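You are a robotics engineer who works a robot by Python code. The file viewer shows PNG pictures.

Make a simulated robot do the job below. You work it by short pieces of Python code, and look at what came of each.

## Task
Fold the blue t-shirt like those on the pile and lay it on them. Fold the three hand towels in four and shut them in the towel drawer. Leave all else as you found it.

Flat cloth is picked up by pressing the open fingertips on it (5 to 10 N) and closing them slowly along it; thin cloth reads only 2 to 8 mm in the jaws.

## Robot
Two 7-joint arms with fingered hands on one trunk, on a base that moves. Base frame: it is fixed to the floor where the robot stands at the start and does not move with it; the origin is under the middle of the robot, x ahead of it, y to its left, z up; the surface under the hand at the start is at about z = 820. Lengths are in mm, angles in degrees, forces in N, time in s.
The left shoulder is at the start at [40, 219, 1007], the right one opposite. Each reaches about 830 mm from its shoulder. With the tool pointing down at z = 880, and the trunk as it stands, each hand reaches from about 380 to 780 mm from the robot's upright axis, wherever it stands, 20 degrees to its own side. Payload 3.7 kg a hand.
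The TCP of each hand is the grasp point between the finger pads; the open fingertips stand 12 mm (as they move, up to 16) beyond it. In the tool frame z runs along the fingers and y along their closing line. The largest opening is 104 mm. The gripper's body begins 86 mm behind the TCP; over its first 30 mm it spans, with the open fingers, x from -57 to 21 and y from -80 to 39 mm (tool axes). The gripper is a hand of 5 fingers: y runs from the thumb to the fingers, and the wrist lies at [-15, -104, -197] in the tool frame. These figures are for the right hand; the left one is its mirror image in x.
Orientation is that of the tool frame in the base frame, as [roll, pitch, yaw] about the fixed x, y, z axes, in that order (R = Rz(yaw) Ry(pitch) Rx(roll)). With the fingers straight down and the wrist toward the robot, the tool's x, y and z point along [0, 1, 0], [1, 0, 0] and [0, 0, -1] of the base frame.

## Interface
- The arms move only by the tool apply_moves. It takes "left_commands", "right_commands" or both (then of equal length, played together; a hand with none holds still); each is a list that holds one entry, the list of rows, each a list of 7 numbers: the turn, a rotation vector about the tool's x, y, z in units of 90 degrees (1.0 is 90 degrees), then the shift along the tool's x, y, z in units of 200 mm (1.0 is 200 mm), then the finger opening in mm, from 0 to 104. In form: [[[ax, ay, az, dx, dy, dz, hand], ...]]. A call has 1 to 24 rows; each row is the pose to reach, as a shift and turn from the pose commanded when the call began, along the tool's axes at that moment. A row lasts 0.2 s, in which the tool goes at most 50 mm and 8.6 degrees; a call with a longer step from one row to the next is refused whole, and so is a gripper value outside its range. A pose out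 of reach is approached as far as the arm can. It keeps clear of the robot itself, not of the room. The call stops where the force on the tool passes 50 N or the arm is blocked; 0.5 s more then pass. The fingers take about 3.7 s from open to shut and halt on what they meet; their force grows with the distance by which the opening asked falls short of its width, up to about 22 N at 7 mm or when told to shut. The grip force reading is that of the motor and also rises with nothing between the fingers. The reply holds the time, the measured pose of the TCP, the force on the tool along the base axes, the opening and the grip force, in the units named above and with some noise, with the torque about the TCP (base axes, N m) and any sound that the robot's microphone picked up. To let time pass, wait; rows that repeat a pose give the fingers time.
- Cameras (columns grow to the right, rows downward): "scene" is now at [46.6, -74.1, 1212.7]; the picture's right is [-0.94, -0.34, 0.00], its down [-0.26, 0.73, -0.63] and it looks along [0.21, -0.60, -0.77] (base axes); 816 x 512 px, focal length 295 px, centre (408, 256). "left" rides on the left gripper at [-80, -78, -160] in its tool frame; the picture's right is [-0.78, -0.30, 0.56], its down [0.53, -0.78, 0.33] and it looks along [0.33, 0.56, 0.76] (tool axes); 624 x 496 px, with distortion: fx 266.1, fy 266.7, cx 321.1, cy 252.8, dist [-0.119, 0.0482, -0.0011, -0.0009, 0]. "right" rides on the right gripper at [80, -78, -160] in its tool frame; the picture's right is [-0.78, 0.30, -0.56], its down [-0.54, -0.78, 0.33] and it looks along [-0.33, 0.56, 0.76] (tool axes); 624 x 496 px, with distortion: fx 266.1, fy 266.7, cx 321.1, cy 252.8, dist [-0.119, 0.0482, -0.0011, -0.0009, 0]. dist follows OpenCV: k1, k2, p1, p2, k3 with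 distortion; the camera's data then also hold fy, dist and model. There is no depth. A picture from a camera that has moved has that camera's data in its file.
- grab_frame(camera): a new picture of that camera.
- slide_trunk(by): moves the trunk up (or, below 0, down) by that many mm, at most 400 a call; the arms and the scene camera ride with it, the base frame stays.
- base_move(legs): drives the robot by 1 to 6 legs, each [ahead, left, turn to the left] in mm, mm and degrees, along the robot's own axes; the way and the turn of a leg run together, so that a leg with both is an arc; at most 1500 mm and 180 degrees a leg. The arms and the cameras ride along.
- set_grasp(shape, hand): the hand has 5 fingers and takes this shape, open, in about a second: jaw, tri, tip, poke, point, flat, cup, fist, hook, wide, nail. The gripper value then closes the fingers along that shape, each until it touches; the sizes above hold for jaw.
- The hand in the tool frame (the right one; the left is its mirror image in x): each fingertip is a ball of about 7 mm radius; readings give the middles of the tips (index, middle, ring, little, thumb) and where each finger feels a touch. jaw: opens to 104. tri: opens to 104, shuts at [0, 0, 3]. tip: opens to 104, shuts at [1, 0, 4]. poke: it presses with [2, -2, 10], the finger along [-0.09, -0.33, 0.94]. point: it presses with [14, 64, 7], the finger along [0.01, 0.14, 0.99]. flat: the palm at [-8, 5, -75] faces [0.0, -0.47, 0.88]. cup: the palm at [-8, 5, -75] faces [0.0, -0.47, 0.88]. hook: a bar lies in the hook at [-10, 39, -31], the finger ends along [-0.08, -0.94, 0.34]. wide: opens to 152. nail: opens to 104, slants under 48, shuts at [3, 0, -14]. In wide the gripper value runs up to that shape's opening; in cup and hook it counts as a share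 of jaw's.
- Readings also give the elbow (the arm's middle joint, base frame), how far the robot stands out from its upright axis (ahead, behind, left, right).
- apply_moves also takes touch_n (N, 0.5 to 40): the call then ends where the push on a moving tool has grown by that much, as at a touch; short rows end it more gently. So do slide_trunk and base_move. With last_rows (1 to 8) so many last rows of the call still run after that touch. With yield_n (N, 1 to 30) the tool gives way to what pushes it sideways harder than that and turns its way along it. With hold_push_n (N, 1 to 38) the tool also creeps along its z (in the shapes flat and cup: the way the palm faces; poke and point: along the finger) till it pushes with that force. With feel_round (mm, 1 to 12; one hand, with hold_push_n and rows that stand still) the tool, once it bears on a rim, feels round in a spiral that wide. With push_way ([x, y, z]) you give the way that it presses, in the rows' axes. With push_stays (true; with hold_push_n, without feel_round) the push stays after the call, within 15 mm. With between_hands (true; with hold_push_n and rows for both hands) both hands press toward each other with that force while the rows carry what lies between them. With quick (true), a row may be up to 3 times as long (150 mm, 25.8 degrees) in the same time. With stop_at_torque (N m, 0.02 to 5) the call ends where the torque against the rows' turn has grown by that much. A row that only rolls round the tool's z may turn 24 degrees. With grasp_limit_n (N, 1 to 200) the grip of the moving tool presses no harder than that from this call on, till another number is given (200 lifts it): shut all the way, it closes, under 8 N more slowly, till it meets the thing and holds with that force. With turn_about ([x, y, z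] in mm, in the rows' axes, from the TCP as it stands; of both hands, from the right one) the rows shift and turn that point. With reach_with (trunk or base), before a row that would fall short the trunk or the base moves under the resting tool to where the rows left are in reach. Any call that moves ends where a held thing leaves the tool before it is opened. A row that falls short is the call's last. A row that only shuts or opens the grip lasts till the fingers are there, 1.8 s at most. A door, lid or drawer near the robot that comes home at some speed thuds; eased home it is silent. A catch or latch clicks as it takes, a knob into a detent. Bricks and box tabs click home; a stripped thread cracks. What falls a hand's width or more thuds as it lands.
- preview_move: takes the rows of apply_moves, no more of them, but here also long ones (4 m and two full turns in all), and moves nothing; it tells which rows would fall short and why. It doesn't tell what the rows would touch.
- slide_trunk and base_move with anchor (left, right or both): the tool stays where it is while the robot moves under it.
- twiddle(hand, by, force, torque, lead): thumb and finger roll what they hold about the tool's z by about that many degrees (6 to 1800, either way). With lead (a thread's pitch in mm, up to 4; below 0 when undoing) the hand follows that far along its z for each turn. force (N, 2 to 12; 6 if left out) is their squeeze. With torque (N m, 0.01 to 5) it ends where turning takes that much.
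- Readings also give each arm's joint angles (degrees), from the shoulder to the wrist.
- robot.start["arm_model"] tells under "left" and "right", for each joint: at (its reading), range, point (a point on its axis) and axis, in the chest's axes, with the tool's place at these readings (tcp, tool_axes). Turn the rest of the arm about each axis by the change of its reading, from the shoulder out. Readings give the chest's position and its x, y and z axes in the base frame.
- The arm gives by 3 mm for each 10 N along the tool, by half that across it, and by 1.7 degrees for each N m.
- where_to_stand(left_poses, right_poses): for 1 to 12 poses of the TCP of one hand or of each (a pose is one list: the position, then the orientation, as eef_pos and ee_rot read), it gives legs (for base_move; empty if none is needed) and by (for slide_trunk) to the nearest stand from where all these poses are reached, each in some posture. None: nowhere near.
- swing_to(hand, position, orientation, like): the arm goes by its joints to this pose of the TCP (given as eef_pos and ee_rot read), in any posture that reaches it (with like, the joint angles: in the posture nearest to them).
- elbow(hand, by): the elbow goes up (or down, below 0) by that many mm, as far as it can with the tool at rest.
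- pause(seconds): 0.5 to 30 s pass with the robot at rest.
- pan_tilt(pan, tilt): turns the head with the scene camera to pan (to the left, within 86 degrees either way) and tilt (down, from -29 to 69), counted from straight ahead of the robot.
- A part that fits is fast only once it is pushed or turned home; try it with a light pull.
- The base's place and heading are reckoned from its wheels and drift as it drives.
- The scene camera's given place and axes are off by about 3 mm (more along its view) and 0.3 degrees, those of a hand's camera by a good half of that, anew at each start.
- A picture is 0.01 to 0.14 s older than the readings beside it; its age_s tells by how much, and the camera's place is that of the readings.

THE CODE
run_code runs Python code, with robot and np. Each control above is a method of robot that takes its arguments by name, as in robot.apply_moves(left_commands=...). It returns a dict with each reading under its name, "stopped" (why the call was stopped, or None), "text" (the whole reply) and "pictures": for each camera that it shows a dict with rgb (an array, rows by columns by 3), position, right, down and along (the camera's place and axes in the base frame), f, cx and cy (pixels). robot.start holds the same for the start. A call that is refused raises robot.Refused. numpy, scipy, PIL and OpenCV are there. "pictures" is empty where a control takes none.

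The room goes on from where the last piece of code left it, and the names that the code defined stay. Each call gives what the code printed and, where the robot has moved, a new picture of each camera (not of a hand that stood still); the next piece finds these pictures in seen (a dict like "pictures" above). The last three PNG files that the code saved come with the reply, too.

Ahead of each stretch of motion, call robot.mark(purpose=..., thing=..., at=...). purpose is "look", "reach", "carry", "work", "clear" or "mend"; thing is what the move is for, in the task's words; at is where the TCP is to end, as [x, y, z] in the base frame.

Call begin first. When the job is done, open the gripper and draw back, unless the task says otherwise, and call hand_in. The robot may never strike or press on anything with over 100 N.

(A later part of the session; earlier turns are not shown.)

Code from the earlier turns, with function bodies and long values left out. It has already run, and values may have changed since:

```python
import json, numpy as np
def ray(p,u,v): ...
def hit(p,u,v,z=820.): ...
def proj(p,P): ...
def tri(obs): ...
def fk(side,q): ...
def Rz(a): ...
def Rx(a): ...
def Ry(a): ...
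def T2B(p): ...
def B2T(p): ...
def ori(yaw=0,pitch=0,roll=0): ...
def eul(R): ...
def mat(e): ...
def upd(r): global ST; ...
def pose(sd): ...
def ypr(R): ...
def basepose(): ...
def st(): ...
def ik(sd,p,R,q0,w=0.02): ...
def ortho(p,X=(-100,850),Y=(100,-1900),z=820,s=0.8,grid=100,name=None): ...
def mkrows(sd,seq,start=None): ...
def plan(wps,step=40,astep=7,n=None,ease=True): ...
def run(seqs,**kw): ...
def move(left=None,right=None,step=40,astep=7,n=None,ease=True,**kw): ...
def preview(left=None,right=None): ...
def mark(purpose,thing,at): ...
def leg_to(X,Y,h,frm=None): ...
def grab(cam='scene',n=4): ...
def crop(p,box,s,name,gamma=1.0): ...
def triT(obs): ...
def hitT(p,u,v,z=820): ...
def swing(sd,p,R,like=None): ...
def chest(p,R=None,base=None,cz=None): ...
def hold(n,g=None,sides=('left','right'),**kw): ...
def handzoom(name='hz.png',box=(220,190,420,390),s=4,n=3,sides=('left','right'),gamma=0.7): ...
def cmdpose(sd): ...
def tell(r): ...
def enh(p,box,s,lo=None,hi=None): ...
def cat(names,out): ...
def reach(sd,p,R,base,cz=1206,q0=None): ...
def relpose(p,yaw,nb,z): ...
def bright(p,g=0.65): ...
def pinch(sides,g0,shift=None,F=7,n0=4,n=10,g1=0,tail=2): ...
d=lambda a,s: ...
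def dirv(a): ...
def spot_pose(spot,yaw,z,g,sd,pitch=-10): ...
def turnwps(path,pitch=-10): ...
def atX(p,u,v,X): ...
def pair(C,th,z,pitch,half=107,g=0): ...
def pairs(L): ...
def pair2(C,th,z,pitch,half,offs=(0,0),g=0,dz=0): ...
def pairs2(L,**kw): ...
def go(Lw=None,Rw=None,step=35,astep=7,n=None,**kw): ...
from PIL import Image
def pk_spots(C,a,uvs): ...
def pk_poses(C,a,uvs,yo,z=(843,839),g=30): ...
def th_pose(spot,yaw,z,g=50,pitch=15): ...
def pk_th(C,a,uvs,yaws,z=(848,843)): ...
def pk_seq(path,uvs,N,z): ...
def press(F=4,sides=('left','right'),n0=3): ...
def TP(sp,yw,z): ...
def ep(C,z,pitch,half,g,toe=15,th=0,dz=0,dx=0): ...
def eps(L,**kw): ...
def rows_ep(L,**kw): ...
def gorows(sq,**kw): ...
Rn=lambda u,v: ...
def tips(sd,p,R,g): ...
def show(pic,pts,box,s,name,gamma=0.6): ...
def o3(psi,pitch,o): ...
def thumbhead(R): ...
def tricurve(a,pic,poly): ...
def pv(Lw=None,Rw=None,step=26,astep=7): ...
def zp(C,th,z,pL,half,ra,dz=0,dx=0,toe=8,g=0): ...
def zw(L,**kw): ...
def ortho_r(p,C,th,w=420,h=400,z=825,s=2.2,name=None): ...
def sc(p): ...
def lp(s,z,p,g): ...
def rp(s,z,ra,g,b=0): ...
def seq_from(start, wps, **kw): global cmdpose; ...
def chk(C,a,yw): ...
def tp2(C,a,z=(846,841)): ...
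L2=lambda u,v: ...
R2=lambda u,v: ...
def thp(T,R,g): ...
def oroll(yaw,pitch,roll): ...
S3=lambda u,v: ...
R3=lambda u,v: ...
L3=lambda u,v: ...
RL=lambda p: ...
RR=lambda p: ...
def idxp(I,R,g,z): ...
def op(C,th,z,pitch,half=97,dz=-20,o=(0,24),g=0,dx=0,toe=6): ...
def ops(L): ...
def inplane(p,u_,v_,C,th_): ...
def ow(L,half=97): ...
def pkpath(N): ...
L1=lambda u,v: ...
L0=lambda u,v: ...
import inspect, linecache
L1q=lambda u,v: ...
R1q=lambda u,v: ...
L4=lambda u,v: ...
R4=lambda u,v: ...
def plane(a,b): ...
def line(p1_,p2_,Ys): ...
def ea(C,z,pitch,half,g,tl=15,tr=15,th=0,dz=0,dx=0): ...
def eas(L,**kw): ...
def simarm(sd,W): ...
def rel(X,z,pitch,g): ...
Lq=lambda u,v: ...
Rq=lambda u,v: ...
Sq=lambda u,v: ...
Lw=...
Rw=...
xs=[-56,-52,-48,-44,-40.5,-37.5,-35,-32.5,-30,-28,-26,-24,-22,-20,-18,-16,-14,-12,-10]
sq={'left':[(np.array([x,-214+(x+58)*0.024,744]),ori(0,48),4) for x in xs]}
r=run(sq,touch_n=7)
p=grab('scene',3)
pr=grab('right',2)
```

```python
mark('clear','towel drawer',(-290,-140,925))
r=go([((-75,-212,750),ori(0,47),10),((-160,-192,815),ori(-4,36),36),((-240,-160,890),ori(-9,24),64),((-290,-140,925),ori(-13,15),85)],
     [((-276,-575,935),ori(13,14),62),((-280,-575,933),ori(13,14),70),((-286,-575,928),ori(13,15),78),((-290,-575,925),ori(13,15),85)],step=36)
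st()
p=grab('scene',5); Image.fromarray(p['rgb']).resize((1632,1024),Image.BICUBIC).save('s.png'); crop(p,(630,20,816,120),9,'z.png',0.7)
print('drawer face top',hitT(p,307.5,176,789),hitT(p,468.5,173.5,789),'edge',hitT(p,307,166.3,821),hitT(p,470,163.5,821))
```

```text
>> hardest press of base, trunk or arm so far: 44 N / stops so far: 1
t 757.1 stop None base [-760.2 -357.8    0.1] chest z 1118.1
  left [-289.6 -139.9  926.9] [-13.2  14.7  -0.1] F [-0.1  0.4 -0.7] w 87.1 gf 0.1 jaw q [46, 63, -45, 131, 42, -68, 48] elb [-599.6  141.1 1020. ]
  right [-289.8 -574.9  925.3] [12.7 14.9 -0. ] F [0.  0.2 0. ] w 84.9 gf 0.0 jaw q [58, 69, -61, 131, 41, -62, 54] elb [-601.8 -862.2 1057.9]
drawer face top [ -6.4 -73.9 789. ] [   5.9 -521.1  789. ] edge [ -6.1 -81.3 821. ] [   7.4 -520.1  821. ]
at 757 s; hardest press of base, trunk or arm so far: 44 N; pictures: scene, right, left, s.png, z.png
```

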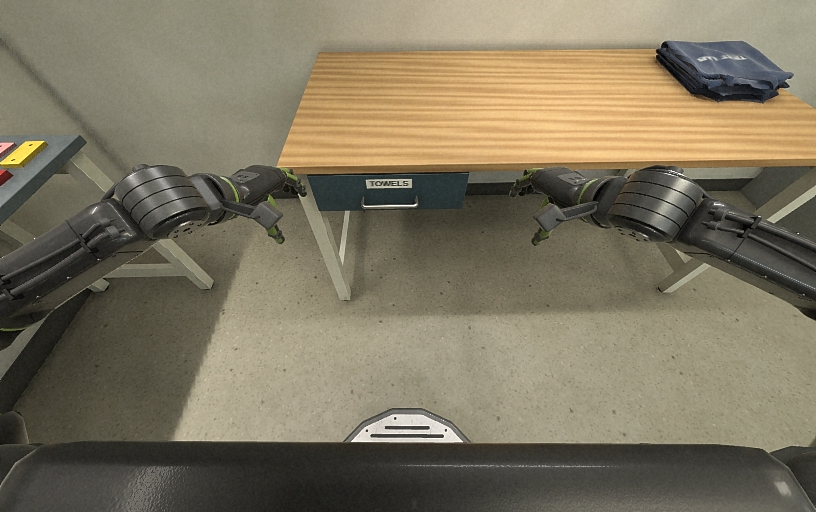

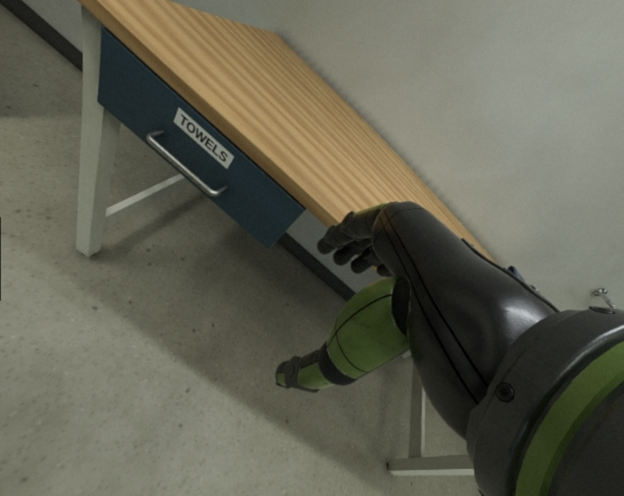

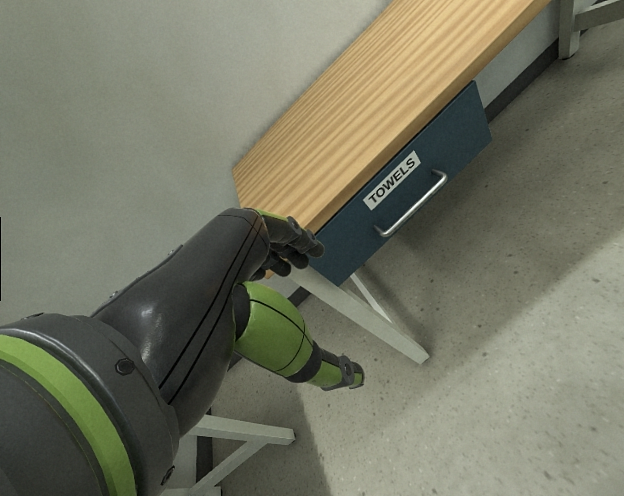

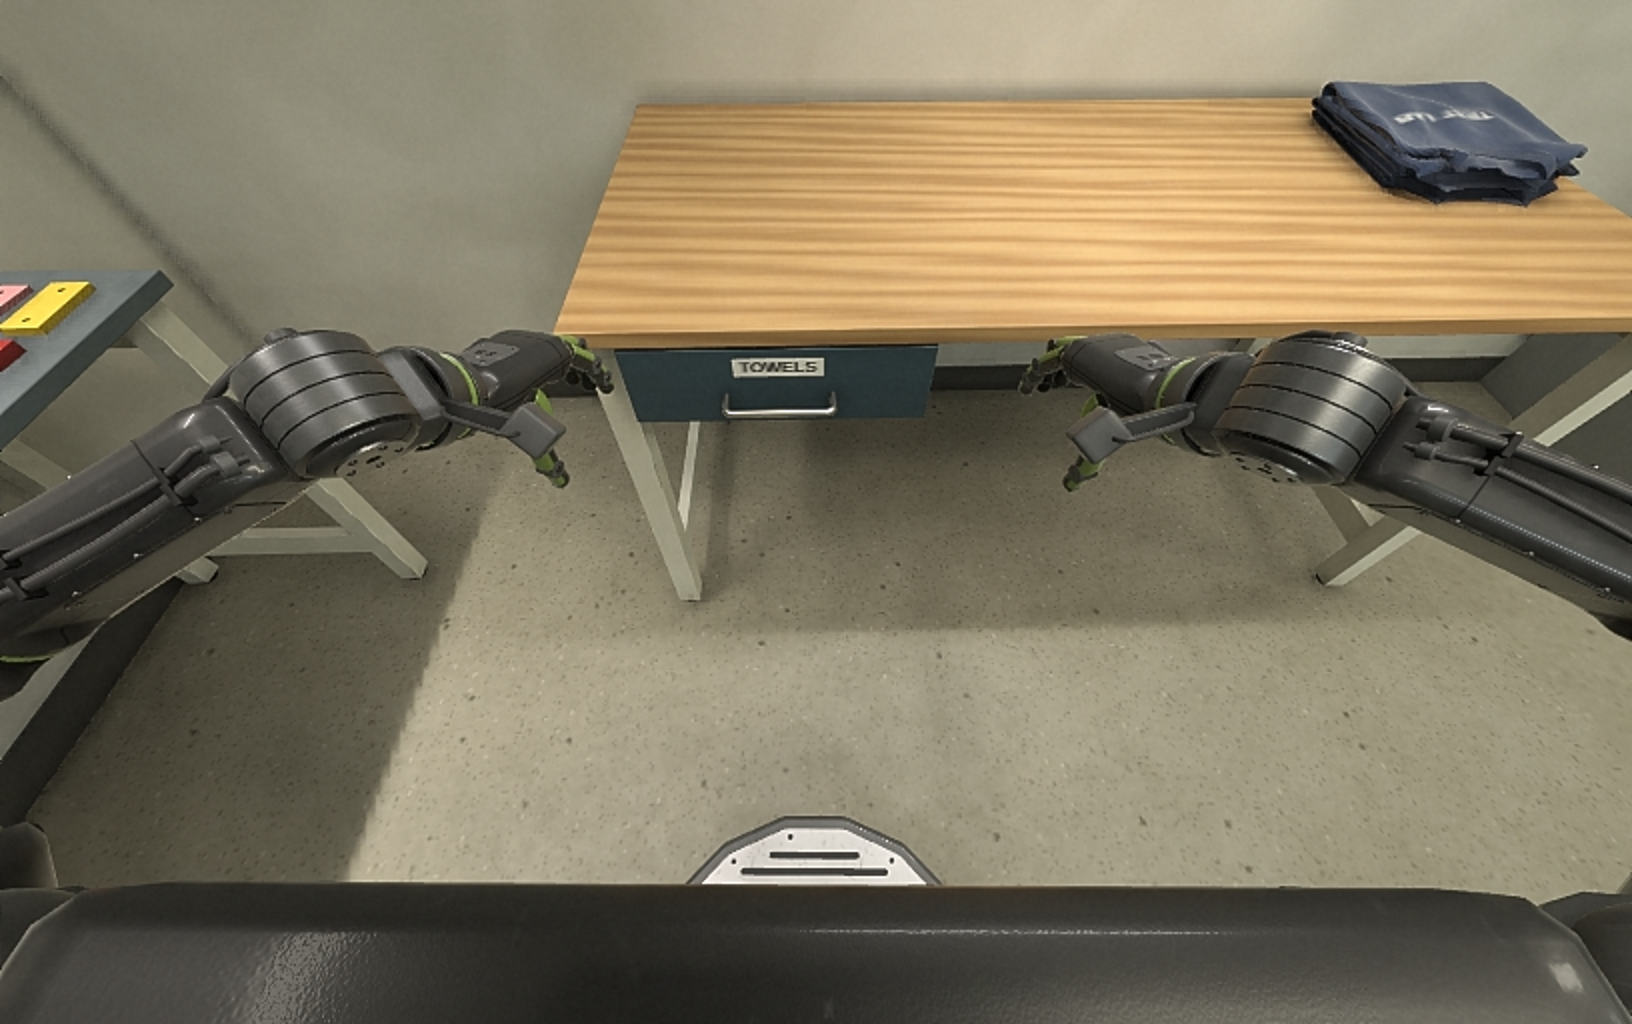

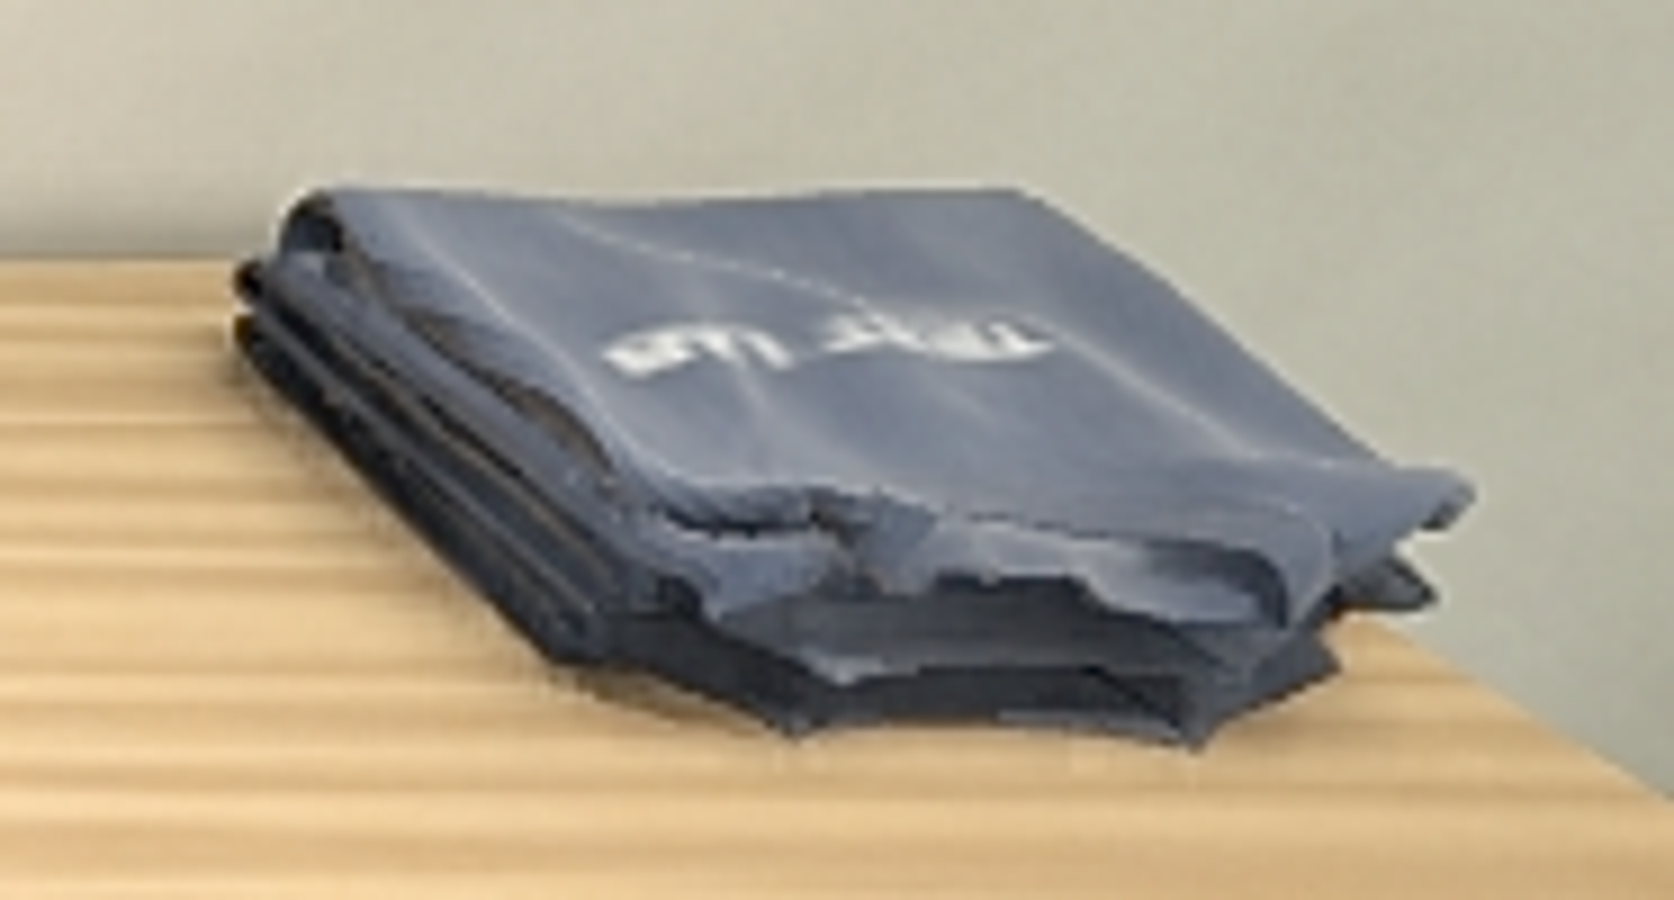

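Request:
hand_in()

```text
Handed in.
```

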